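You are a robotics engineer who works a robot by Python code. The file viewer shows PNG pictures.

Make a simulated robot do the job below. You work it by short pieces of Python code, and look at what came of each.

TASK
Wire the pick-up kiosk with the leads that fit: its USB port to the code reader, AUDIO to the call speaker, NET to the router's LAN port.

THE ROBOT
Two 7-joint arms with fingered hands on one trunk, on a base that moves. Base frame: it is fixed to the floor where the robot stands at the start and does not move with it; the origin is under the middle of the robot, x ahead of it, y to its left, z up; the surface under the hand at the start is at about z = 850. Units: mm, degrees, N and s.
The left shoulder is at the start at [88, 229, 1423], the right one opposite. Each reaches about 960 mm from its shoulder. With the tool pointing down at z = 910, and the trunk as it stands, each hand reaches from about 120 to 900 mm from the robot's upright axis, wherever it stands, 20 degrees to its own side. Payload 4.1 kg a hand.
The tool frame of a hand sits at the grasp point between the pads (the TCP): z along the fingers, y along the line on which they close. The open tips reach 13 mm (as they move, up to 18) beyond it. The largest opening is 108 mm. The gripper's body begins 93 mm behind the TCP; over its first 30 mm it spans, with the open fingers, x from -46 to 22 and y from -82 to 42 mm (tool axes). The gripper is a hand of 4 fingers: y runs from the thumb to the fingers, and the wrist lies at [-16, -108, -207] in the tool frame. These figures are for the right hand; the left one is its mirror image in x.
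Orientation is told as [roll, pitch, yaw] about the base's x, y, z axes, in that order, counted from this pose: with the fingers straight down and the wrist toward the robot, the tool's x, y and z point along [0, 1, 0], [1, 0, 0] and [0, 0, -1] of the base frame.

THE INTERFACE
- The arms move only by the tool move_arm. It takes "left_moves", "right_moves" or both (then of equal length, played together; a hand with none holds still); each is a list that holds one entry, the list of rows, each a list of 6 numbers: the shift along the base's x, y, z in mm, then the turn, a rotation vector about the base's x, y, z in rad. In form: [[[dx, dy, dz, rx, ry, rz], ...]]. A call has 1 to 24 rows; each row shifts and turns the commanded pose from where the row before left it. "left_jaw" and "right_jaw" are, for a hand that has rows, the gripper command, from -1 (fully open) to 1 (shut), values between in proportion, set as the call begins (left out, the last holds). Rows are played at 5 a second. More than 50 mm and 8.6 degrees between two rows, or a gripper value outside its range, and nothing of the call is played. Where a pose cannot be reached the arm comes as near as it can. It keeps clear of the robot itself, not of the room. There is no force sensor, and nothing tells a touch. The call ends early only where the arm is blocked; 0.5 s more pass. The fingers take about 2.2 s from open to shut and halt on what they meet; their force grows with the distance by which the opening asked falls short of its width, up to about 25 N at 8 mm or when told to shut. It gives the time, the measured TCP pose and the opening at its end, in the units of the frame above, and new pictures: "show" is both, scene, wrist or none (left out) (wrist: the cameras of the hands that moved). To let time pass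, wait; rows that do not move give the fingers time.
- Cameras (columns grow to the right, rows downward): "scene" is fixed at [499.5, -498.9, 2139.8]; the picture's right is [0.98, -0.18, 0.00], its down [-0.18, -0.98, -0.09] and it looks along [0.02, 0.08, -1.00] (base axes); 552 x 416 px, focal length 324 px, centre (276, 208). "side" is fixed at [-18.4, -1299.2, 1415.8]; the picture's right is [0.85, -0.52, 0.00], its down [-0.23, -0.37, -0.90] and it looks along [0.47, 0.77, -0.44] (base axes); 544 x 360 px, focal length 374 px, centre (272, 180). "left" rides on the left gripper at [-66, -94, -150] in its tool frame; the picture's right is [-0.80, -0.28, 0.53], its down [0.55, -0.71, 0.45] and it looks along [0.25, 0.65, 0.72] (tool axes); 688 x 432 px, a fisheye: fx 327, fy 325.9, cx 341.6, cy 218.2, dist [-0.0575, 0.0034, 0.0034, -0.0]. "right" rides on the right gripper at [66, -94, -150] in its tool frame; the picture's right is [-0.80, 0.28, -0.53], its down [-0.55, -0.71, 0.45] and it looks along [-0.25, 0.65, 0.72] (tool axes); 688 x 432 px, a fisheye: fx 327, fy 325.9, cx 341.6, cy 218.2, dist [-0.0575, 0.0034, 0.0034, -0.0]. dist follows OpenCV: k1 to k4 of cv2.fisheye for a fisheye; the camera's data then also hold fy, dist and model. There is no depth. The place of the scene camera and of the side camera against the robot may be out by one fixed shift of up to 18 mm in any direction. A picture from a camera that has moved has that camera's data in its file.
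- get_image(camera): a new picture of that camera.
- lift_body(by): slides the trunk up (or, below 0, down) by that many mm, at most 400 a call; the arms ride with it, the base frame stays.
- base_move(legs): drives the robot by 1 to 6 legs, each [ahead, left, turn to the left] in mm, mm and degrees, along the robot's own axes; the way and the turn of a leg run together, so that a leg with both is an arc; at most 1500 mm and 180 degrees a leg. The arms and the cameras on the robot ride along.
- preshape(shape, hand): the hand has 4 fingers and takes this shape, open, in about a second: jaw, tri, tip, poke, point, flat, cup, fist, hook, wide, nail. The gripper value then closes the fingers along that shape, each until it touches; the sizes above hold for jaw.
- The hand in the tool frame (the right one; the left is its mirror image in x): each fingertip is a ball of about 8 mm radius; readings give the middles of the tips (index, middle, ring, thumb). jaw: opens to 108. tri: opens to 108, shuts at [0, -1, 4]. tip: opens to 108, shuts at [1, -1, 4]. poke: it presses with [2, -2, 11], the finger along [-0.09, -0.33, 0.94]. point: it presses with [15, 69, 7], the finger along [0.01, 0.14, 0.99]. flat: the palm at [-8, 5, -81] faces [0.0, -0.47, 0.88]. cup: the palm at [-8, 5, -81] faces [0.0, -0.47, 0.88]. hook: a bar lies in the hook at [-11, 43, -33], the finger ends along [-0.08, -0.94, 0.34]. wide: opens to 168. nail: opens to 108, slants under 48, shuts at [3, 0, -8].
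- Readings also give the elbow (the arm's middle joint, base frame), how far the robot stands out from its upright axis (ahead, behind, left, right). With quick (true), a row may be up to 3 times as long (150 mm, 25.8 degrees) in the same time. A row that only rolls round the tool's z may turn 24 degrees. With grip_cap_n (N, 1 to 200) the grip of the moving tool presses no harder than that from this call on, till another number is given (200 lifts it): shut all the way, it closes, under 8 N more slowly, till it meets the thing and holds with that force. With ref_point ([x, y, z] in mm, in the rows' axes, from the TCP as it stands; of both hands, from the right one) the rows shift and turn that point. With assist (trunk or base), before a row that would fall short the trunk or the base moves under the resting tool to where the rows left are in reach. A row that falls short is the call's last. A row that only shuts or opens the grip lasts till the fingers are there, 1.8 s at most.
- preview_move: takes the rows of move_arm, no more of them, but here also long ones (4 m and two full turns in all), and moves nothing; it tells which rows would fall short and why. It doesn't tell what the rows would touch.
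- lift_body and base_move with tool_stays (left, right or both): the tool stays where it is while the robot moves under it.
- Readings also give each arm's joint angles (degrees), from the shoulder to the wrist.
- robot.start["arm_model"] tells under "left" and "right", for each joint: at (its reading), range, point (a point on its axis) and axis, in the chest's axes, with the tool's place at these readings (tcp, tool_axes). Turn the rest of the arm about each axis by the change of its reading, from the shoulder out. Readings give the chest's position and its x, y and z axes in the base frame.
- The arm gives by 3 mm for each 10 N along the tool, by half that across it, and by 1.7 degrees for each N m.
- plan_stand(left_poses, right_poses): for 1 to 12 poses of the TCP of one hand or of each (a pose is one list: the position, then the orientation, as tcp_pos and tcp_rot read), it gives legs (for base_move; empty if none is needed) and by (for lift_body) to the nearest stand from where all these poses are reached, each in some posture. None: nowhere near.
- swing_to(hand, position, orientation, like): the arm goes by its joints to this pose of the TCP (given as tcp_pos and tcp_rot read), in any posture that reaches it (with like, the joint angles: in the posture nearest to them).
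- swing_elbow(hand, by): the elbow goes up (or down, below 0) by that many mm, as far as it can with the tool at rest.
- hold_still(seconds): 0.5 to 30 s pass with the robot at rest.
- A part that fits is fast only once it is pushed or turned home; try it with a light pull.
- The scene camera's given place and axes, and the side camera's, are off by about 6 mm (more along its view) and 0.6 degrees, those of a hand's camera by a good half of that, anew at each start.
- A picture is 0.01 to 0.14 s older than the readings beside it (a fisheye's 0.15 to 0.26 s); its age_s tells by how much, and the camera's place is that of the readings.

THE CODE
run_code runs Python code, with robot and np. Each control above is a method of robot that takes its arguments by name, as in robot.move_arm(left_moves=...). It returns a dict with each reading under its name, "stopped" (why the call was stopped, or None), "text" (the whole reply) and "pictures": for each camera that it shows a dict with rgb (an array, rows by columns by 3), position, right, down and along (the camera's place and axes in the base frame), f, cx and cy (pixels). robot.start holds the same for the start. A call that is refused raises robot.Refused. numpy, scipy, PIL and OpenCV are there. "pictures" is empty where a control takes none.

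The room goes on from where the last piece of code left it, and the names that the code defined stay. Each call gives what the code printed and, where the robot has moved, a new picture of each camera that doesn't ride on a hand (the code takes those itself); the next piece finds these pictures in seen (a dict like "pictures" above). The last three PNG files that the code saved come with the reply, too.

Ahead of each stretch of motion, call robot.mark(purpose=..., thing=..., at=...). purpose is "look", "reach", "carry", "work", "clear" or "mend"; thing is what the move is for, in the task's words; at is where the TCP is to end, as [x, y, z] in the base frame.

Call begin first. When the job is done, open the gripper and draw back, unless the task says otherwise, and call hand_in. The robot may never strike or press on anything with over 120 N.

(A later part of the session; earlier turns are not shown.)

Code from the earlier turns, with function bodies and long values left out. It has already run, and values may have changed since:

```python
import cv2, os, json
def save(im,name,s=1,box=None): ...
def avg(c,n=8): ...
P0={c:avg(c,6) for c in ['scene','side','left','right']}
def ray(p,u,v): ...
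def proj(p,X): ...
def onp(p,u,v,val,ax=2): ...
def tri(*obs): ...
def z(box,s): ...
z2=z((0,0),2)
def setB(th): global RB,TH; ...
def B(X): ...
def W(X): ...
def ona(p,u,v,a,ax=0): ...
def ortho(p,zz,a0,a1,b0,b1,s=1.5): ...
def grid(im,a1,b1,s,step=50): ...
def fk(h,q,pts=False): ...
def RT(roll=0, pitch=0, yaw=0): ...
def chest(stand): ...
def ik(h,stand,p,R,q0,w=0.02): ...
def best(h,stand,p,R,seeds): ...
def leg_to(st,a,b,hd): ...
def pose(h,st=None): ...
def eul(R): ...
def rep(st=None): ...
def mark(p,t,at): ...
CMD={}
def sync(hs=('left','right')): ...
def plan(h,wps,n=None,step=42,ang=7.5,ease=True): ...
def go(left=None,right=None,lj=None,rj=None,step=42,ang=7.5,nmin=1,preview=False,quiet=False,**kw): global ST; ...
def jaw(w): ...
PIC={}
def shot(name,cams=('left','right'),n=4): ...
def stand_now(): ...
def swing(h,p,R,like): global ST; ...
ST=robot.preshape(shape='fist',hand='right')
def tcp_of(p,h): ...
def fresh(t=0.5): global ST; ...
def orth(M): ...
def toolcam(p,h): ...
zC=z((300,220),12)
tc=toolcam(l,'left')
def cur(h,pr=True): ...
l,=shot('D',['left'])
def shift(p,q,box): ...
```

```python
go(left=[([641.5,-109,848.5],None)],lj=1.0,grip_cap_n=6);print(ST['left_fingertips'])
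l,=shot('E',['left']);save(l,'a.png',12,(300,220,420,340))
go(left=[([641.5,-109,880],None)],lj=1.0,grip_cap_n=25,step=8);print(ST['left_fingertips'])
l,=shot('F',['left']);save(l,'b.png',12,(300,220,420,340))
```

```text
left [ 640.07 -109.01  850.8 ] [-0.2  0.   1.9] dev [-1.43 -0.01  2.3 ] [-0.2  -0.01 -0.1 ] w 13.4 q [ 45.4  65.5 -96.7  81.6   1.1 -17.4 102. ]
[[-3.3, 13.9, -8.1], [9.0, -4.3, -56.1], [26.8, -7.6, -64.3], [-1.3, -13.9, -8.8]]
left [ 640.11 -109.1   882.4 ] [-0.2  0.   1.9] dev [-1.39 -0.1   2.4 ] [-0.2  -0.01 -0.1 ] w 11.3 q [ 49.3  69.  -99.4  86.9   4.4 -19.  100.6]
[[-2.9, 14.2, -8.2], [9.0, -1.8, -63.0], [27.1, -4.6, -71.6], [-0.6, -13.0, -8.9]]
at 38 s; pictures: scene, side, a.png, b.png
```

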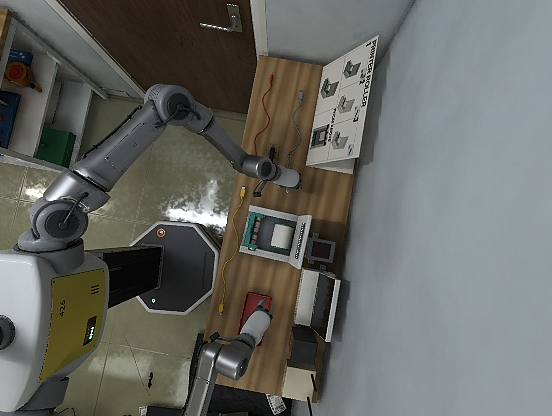

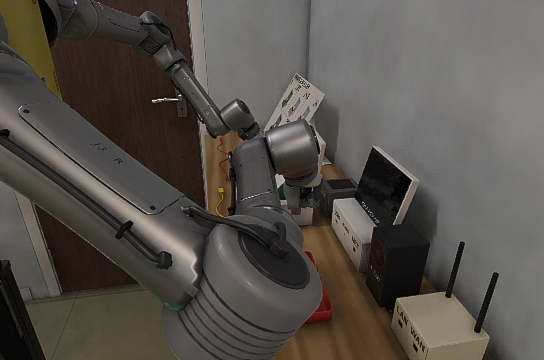

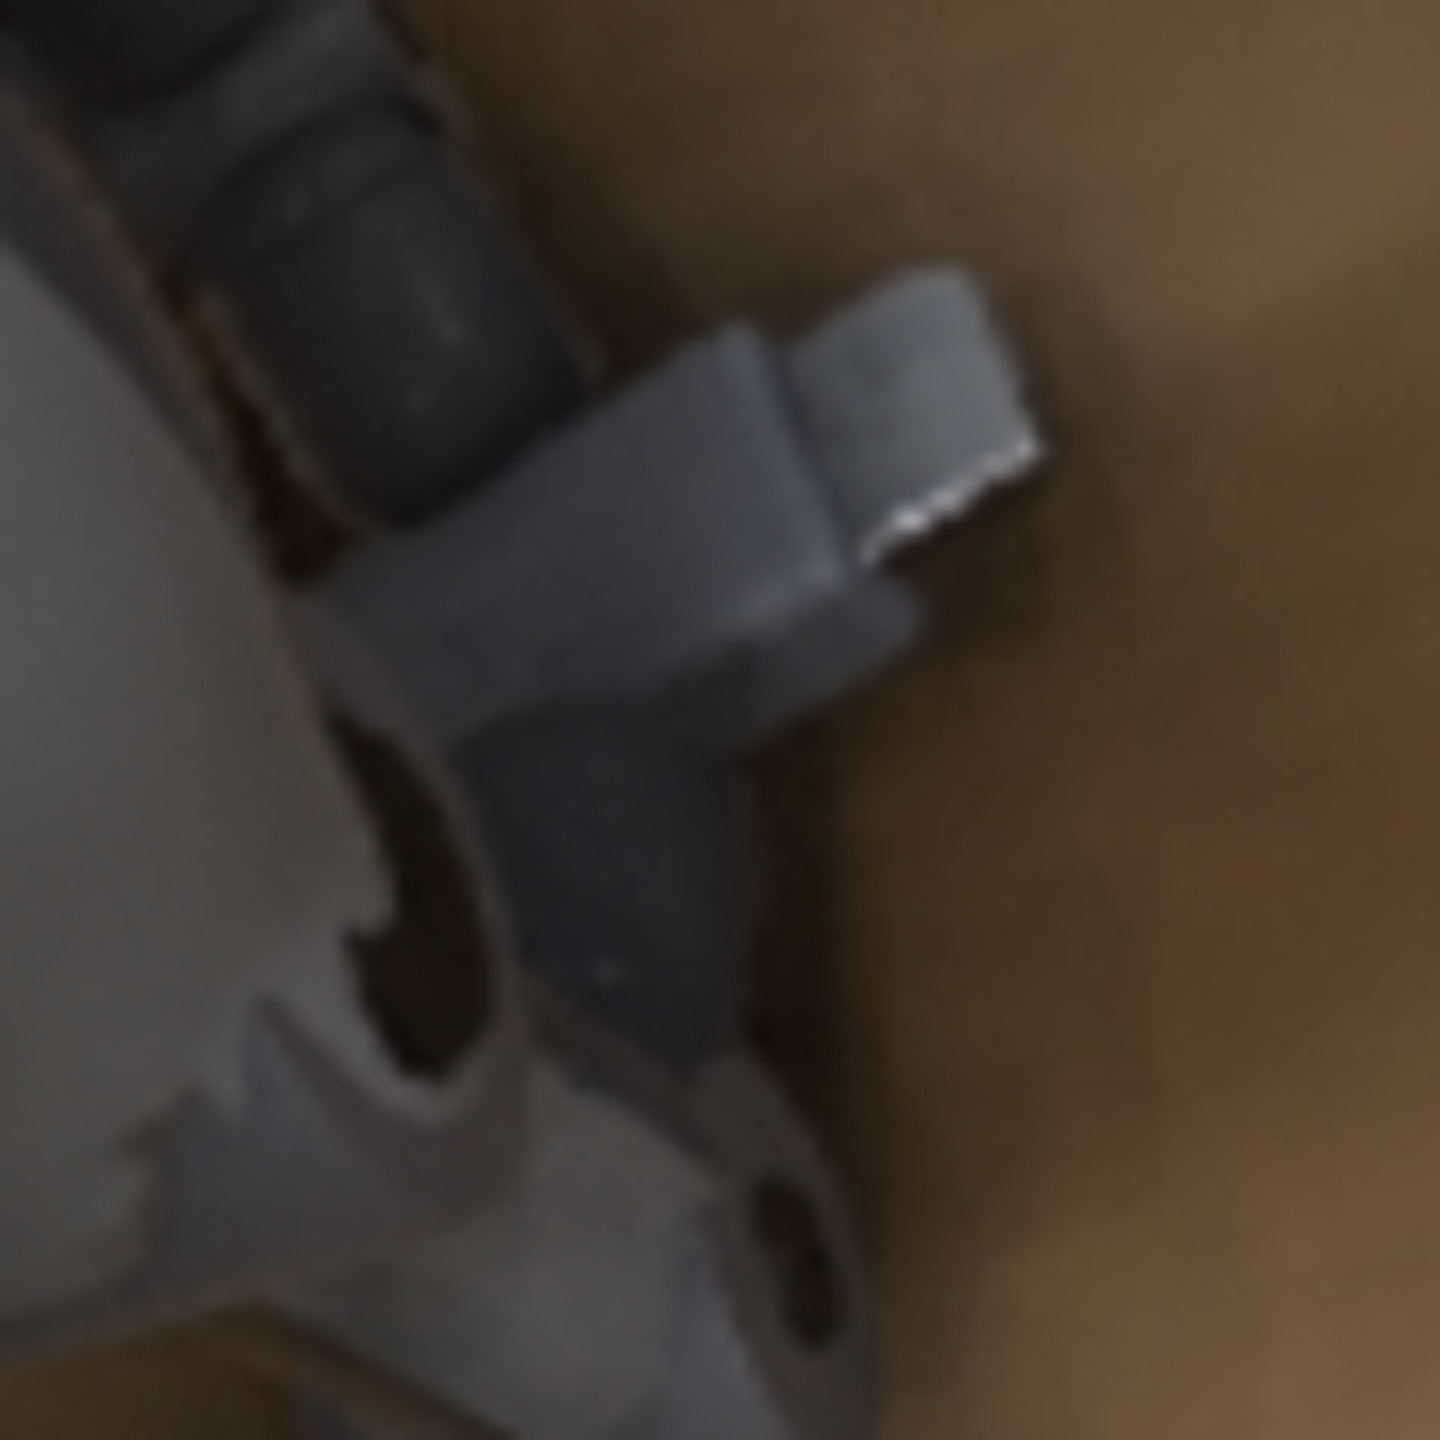

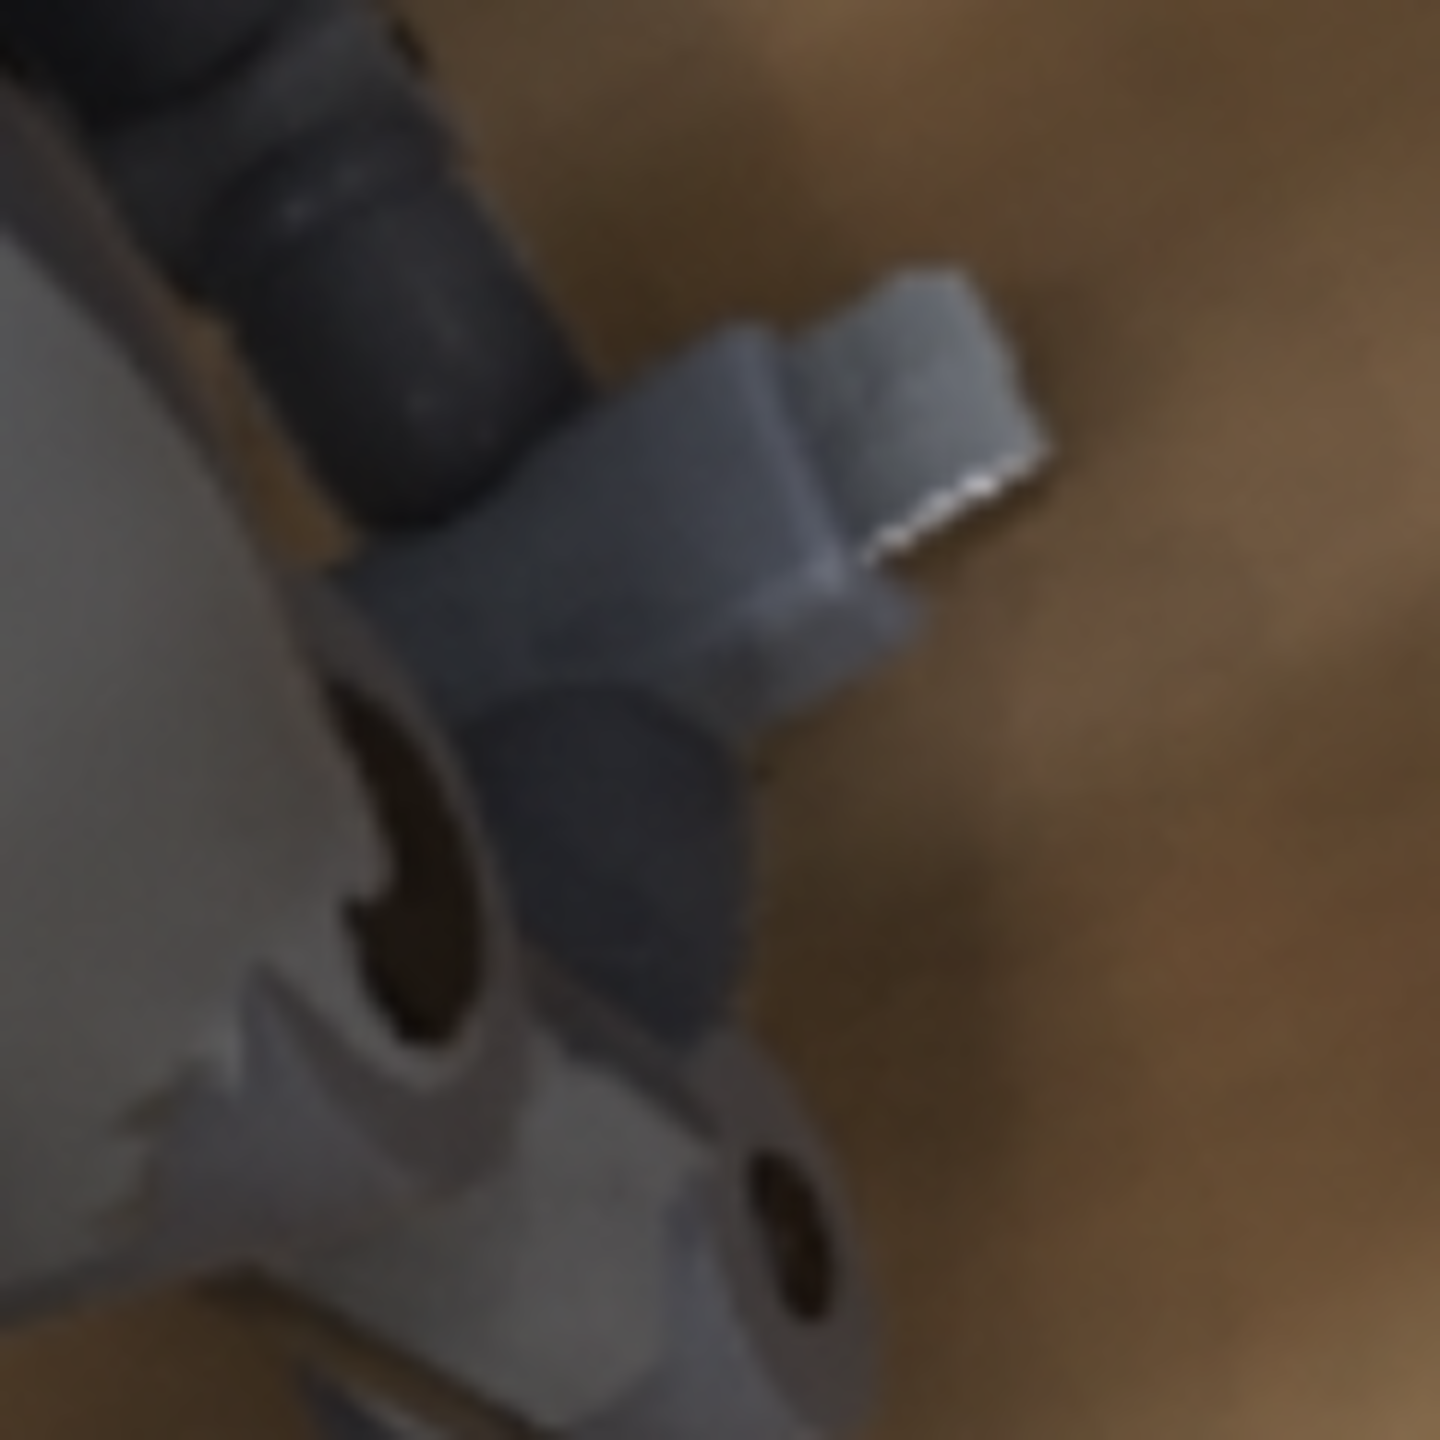

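```python
r=PIC['Br']
print('printer right side',B(onp(r,*z2(328,289),850)),B(onp(r,*z2(640,359),850)))
r=PIC['Ar']
print('printer right side',B(onp(r,*z2(201,229),850)),B(onp(r,*z2(438,199),850)))
l=PIC['Bl']
print('left side',B(onp(l,*z2(1180,775),850)),B(onp(l,*z2(935,335),850)),'cradle',B(onp(l,*z2(793,781),853)))
l=PIC['Al']
print('cradle',B(onp(l,*z2(898,770),853)),B(onp(l,*z2(920,830),853)),'gear',B(onp(l,*z2(898,800),870)))
mark('carry','USB lead',[620,-20,1400])
A=dict(left=[([638,-70,1050],RT(0,0,2)),([620,-20,1400],RT(0,0,10))],right=[([632,-465,930],RT(0,0,86)),([635,-450,862],RT(0,0,87))])
go(**A,step=32)
l,r=shot('G');save(l,'a.png',2);save(r,'b.png',2);print(ST['right_fingertips'])
```

```text
printer right side [ 501.47 -389.43  850.  ] [ 702.49 -398.49  850.  ]
printer right side [ 498.09 -387.83  850.  ] [ 699.92 -397.6   850.  ]
left side [ 513.31 -214.11  850.  ] [ 709.9  -225.48  850.  ] cradle [579.77 -98.43 853.  ]
cradle [576.36 -98.3  853.  ] [530.12 -96.06 853.  ] gear [555.82 -94.64 870.  ]
left [ 616.14  -22.11 1402.9 ] [ 0.3 -0.3 10. ] dev [-3.86 -2.11  2.9 ] [ 0.35 -0.24  0.  ] w 11.6 q [ 123.2  100.6 -112.2  106.4   92.1  -60.4   34.4]
right [ 635.33 -452.16  864.2 ] [-0.1 -0.6 87. ] dev [ 0.33 -2.16  2.2 ] [ 0.59 -0.13 -0.  ] w 0.0 q [ 54.7  19.7 -79.8  78.8  68.6 -37.  -15.6]
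[[8.0, 10.1, -16.9], [-9.7, -8.3, -63.4], [-27.4, -11.0, -67.5], [8.1, 18.1, -29.9]]
at 45 s; pictures: scene, side, a.png, b.png
```

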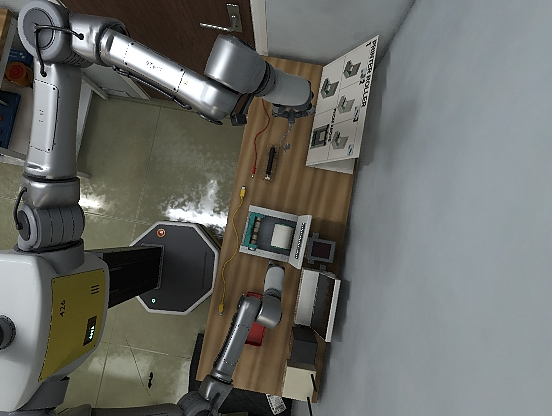

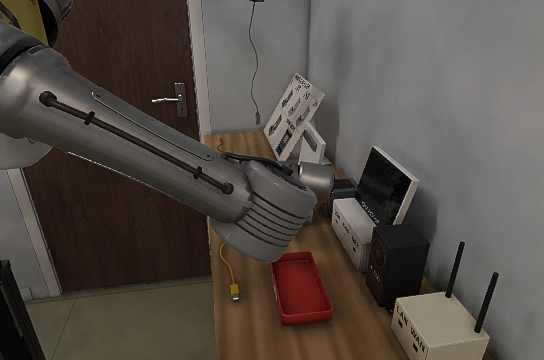

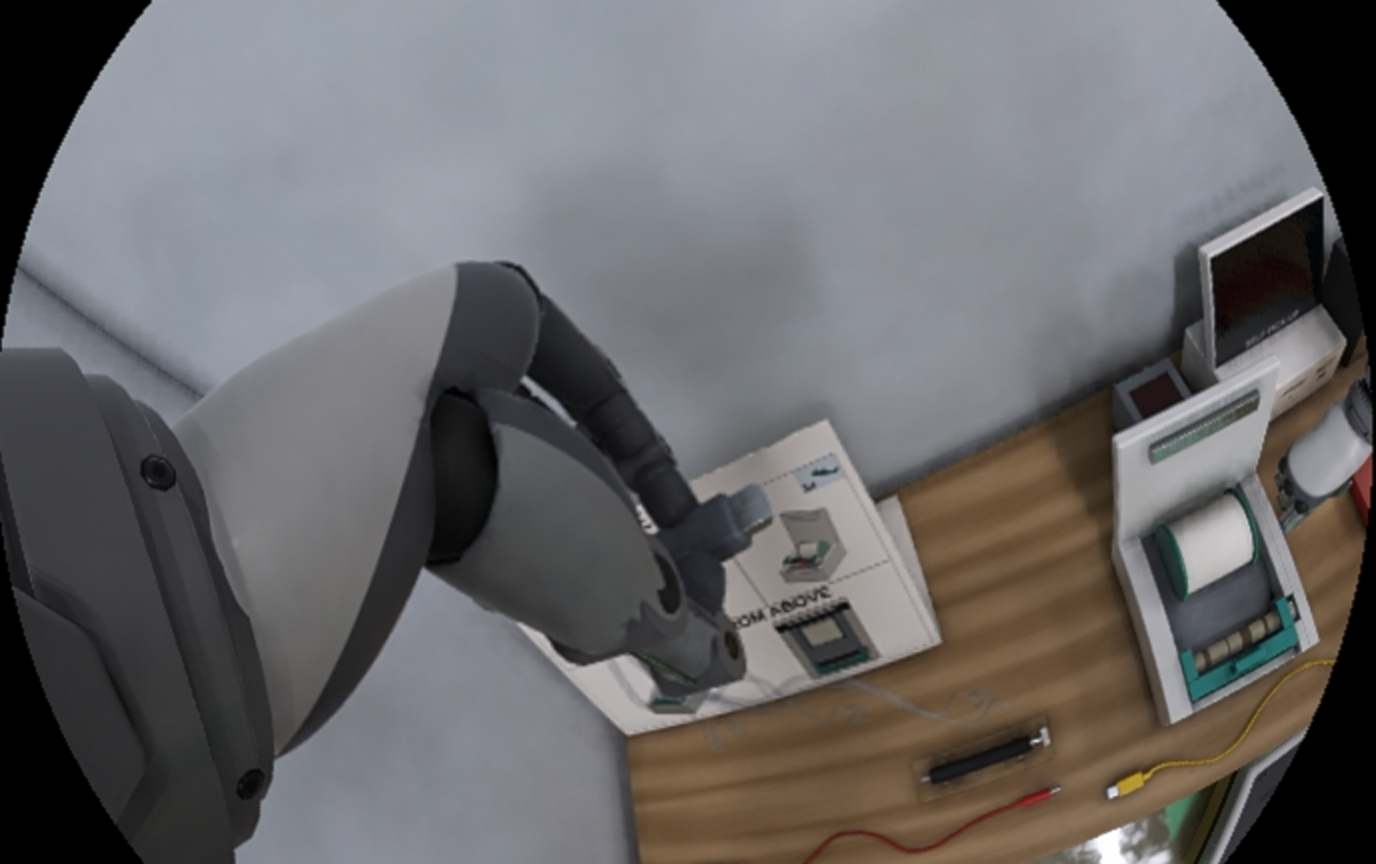

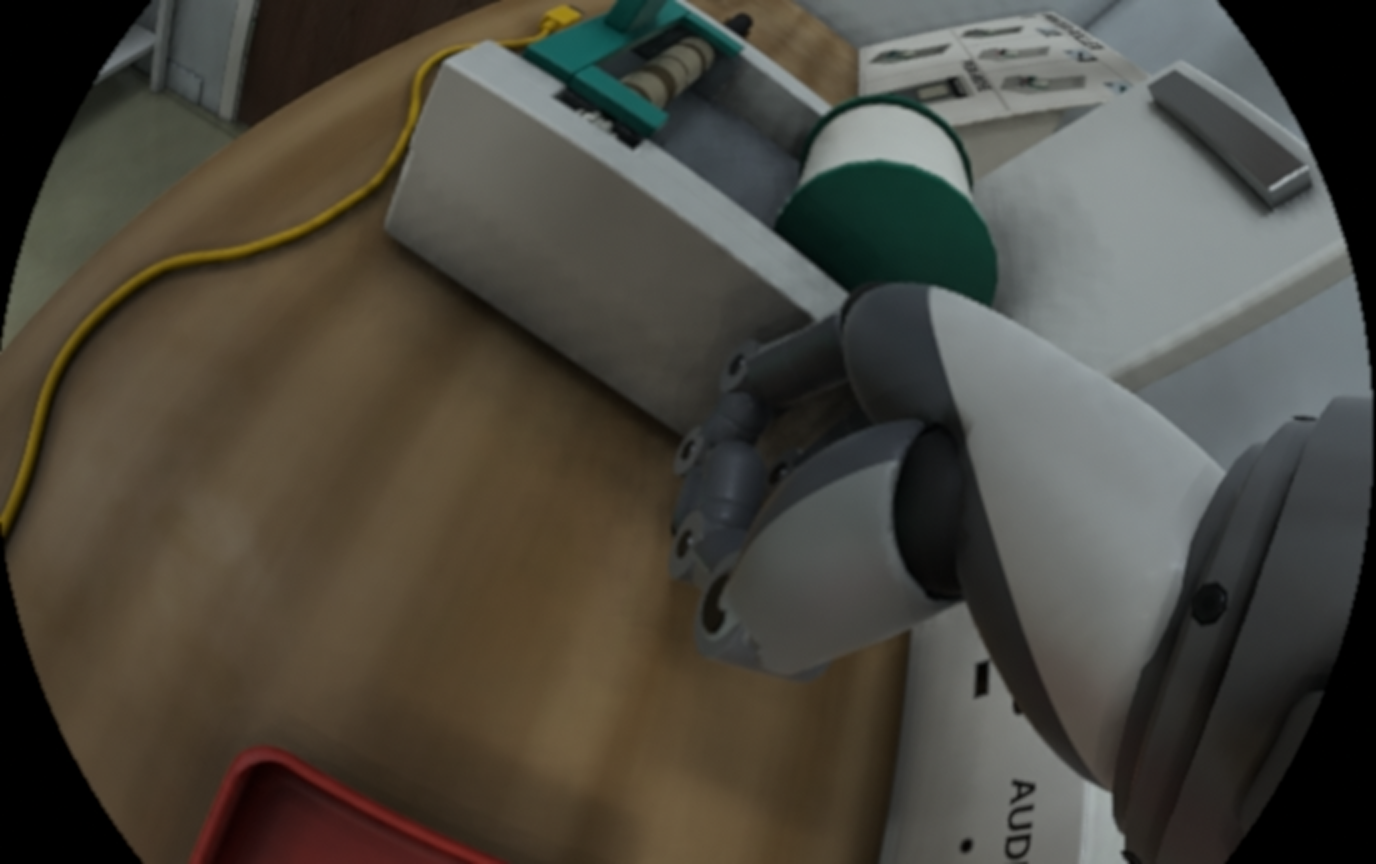

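```python
mark('work','printer in front of the code reader',[635,-425,862])
shot('H0')
for bb in [-440,-434,-428]:
    go(right=[([635,bb,862],None)],step=6,quiet=True)
    p,R=pose('right');l,r=shot('H',n=2)
    s=shift(PIC['H0l'],l,(572,250,640,345))
    print(bb,'dev',p-CMD['right'][0],eul(R),'printer shift px',s,'ref',shift(PIC['H0l'],l,(390,240,460,335)),ST['right_fingertips'][0])
    if abs(p[1]-bb)>6: break
save(r,'a.png',2)
```

```text
-440 dev [ 1.94 -6.13 -0.5 ] [ 0.  -1.5 87.2] printer shift px (array([-1.11,  0.44]), 0.998) ref (array([-1.03,  0.55]), 0.99) [7.6, 7.7, -16.2]
at 49 s; pictures: scene, side, a.png
```

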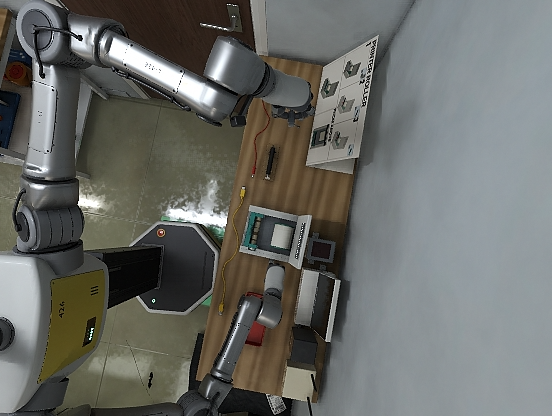

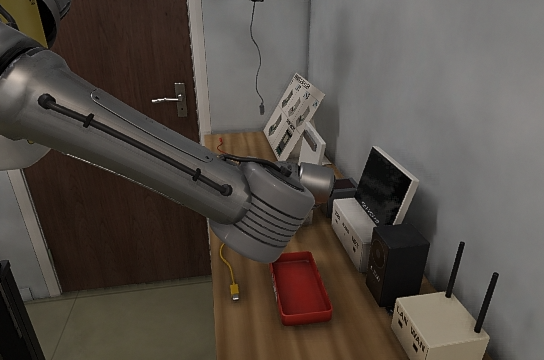

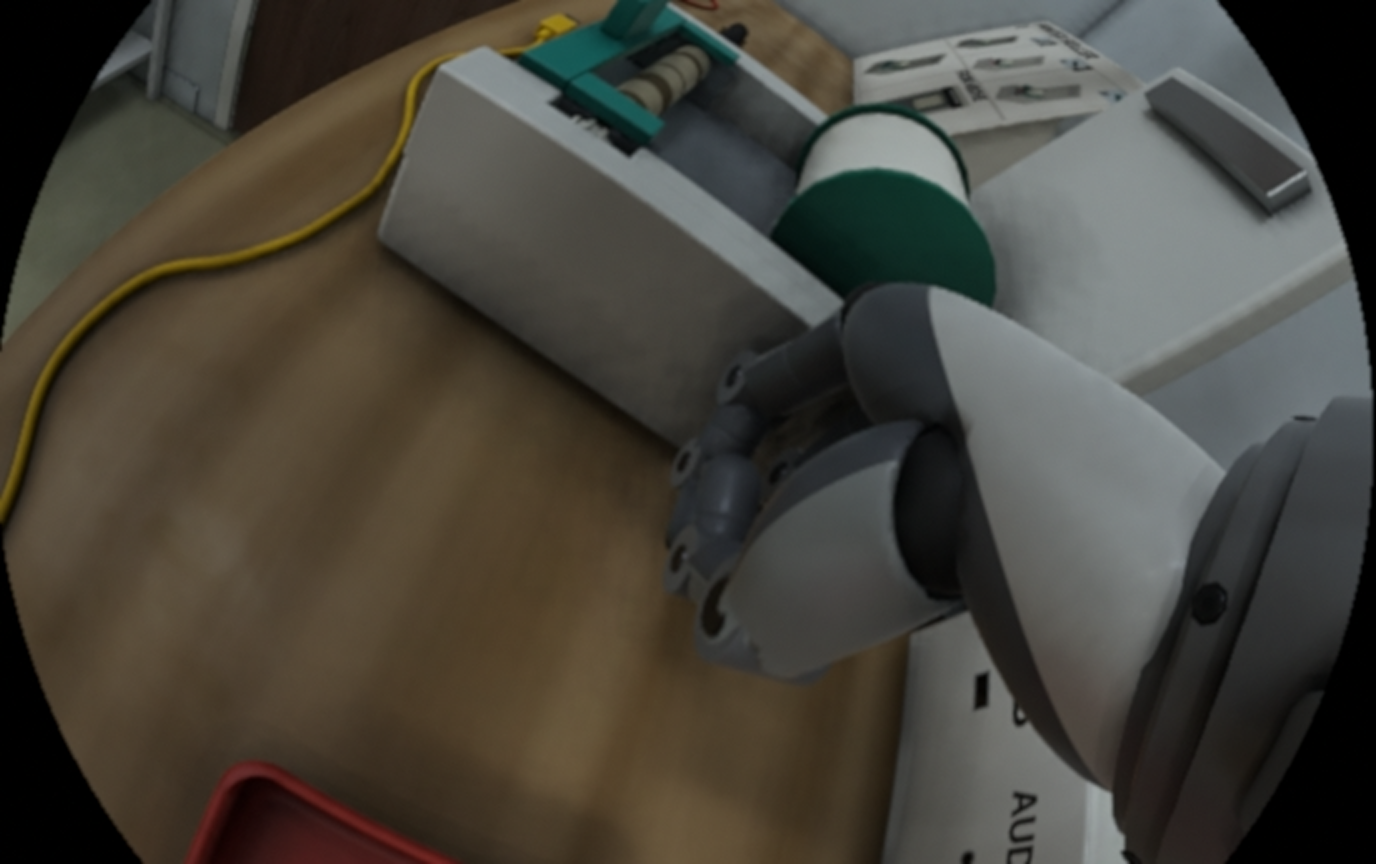

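```python
for bb in [-436,-432]:
    go(right=[([635,bb,862],None)],step=6,quiet=True)
    p,R=pose('right');l,r=shot('H',n=2)
    s=shift(PIC['H0l'],l,(572,250,640,345));s0=shift(PIC['H0l'],l,(390,240,460,335))
    print(bb,'dev',p-CMD['right'][0],eul(R),'printer shift px',s,'ref',s0,ST['right_fingertips'][0],ST['stopped'])
    cur('right')
    if ST['stopped']: break
save(r,'a.png',2)
```

```text
-436 dev [ 0.68 -6.44  0.3 ] [-0.2 -1.5 87.2] printer shift px (array([-1.75,  0.97]), 0.996) ref (array([-0.58,  0.33]), 0.993) [7.5, 8.3, -11.3] None
 cam-derived right [ 636.79 -442.52  861.48] [ 0.13 -1.46 87.05] dev [ 1.79 -6.52 -0.52]
-432 dev [ 0.79 -6.13 -2.4 ] [ 0.1 -1.3 87.1] printer shift px (array([-3.96,  2.33]), 0.991) ref (array([-0.38,  0.17]), 0.997) [7.5, 8.3, -11.3] None
 cam-derived right [ 637.77 -437.81  859.81] [ 0.13 -1.12 86.88] dev [ 2.77 -5.81 -2.19]
at 57 s; pictures: scene, side, a.png
```

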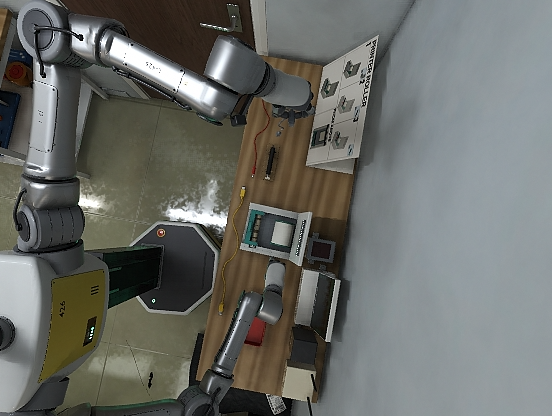

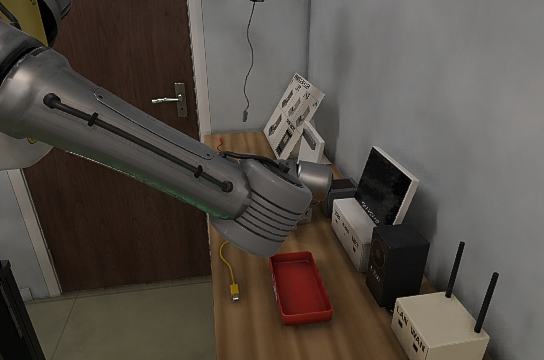

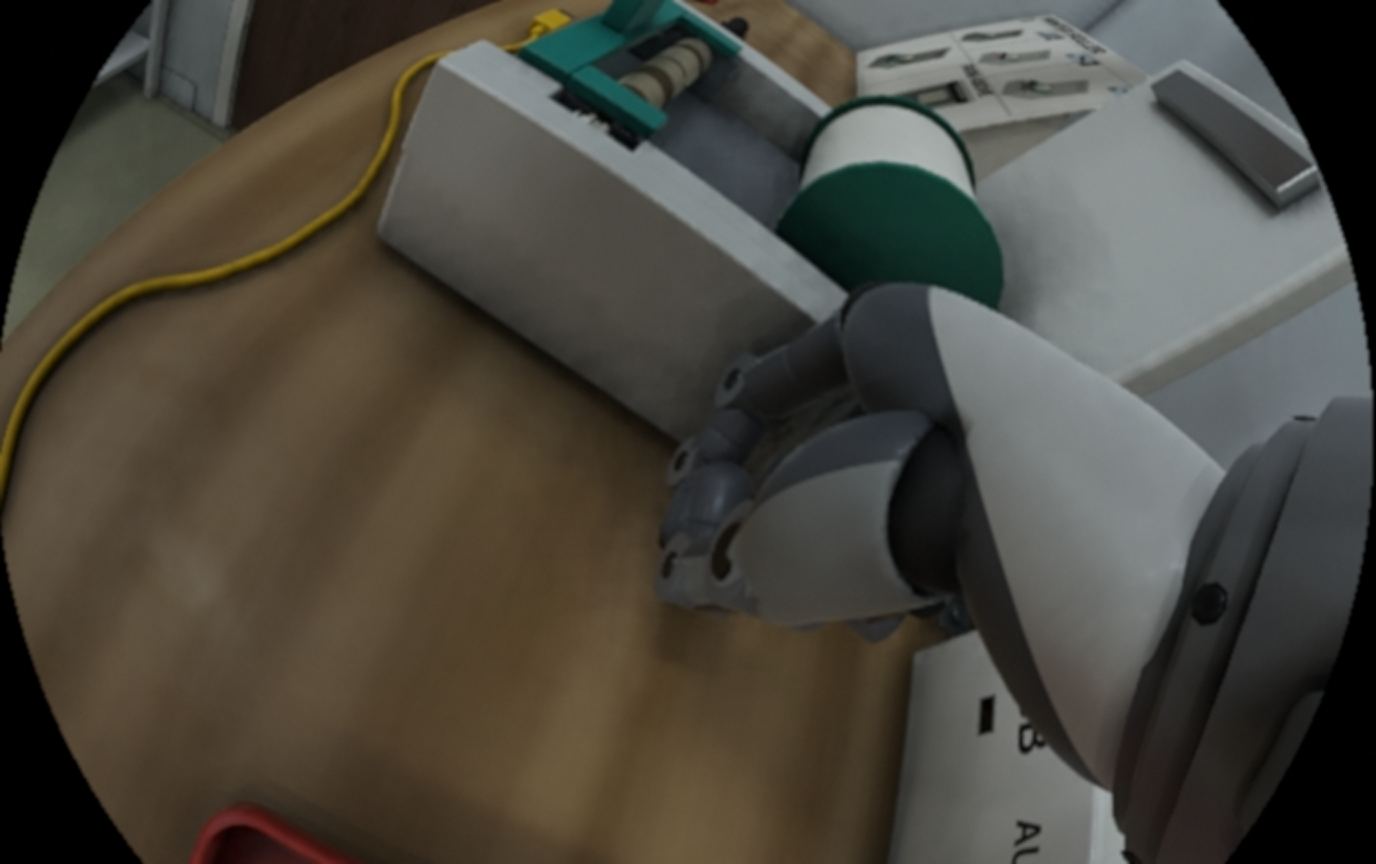

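```python
mark('work','printer in front of the code reader',[635,-330,862])
go(right=[([635,-385,862],RT(0,0,88))],step=10)
l,r=shot('I',n=2)
sc=avg('scene',2)
a=grid(ortho(sc,921,450,900,-500,50,2),900,50,2);b=grid(ortho(P0['scene'],921,450,900,-500,50,2),900,50,2)
save(np.hstack([a,b]),'a.png');save(l,'b.png',4,(450,150,688,420))
```

```text
right [ 638.45 -390.56  859.5 ] [ 0.1 -0.8 88.2] dev [ 3.45 -5.56 -2.5 ] [0.8  0.07 0.2 ] w 0.0 q [ 57.2  10.3 -79.1  67.9  72.4 -37.3 -19.8]
at 60 s; pictures: scene, side, b.png
```

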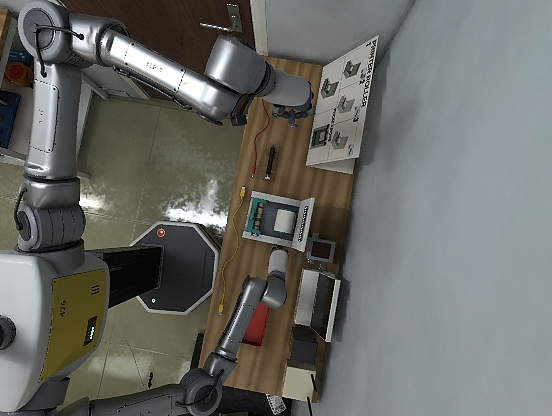

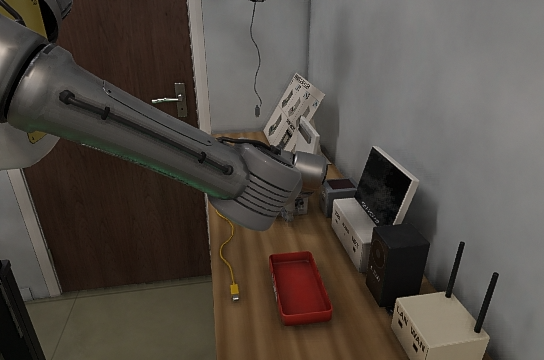

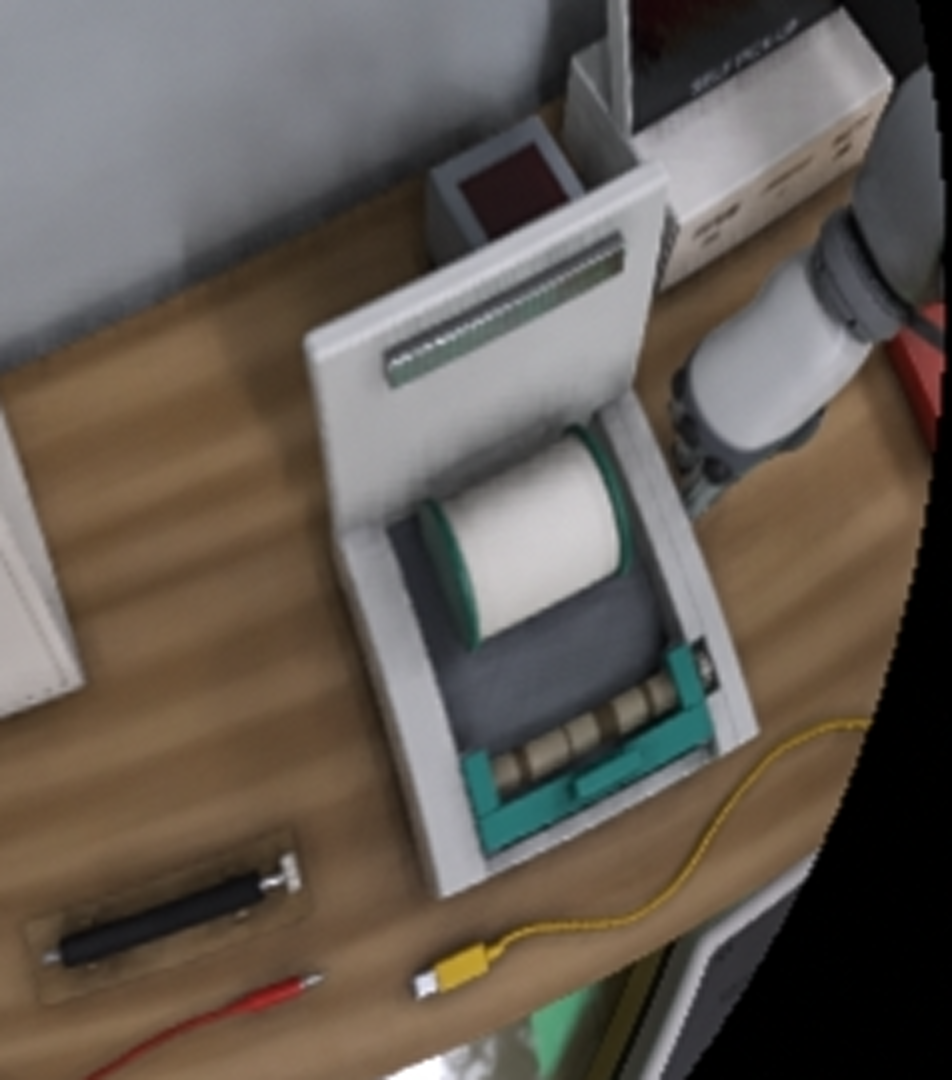

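```python
z4=z((450,150),4);l=PIC['Il']
for n,uv,zz in [('FL',(440,895),920),('FR',(758,735),920),('BL',(338,540),920),('BR',(632,392),920),('cradle',(293,828),852),('cradle',(315,925),852),('gear',(297,872),870),('red tip',(322,978),855),('reader FL',(430,175),930)]:
    print(n,B(onp(l,*z4(*uv),zz)))
l=PIC['Gl']
for n,uv,zz in [('FL',(1168,722),920),('FR',(1319,638),920),('BL',(1119,545),920),('BR',(1257,474),920)]:
    print('before',n,B(onp(l,*z2(*uv),zz)))
```

```text
FL [ 514.41 -160.37  920.  ]
FR [ 504.77 -340.12  920.  ]
BL [ 700.66 -167.29  920.  ]
BR [ 693.73 -347.    920.  ]
cradle [ 580.8  -100.95  852.  ]
cradle [525.38 -98.85 852.  ]
gear [556.54 -96.95 870.  ]
red tip [495.96 -95.8  855.  ]
reader FL [ 852.41 -299.95  930.  ]
before FL [ 515.06 -212.84  920.  ]
before FR [ 505.05 -396.29  920.  ]
before BL [ 699.98 -226.29  920.  ]
before BR [ 689.52 -406.03  920.  ]
at 60 s; pictures: none, as the robot has not moved
```

```python
go(right=[([637,-330,862],RT(0,0,91))],step=10)
l,=shot('J',['left'],n=2);save(l,'b.png',4,(450,150,688,420))
mark('clear','printer in front of the code reader',[650,-470,900])
go(right=[([637,-370,870],RT(0,0,88)),([660,-440,895],RT(0,0,55))],step=30)
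l,r=shot('K');save(r,'a.png',2)
```

```text
right [ 641.08 -334.25  859.  ] [-0.1 -0.9 91.2] dev [ 4.08 -4.25 -3.  ] [ 0.9  -0.08  0.2 ] w 0.0 q [ 61.3  -0.4 -78.4  52.2  82.5 -37.9 -31.9]
right [ 659.81 -437.35  896.3 ] [ 0.3  0.1 54.9] dev [-0.19  2.65  1.3 ] [ 0.09  0.3  -0.1 ] w 0.0 q [ 49.4  17.6 -74.4  83.4  32.7 -47.6  33.4]
at 70 s; pictures: scene, side, b.png, a.png
```

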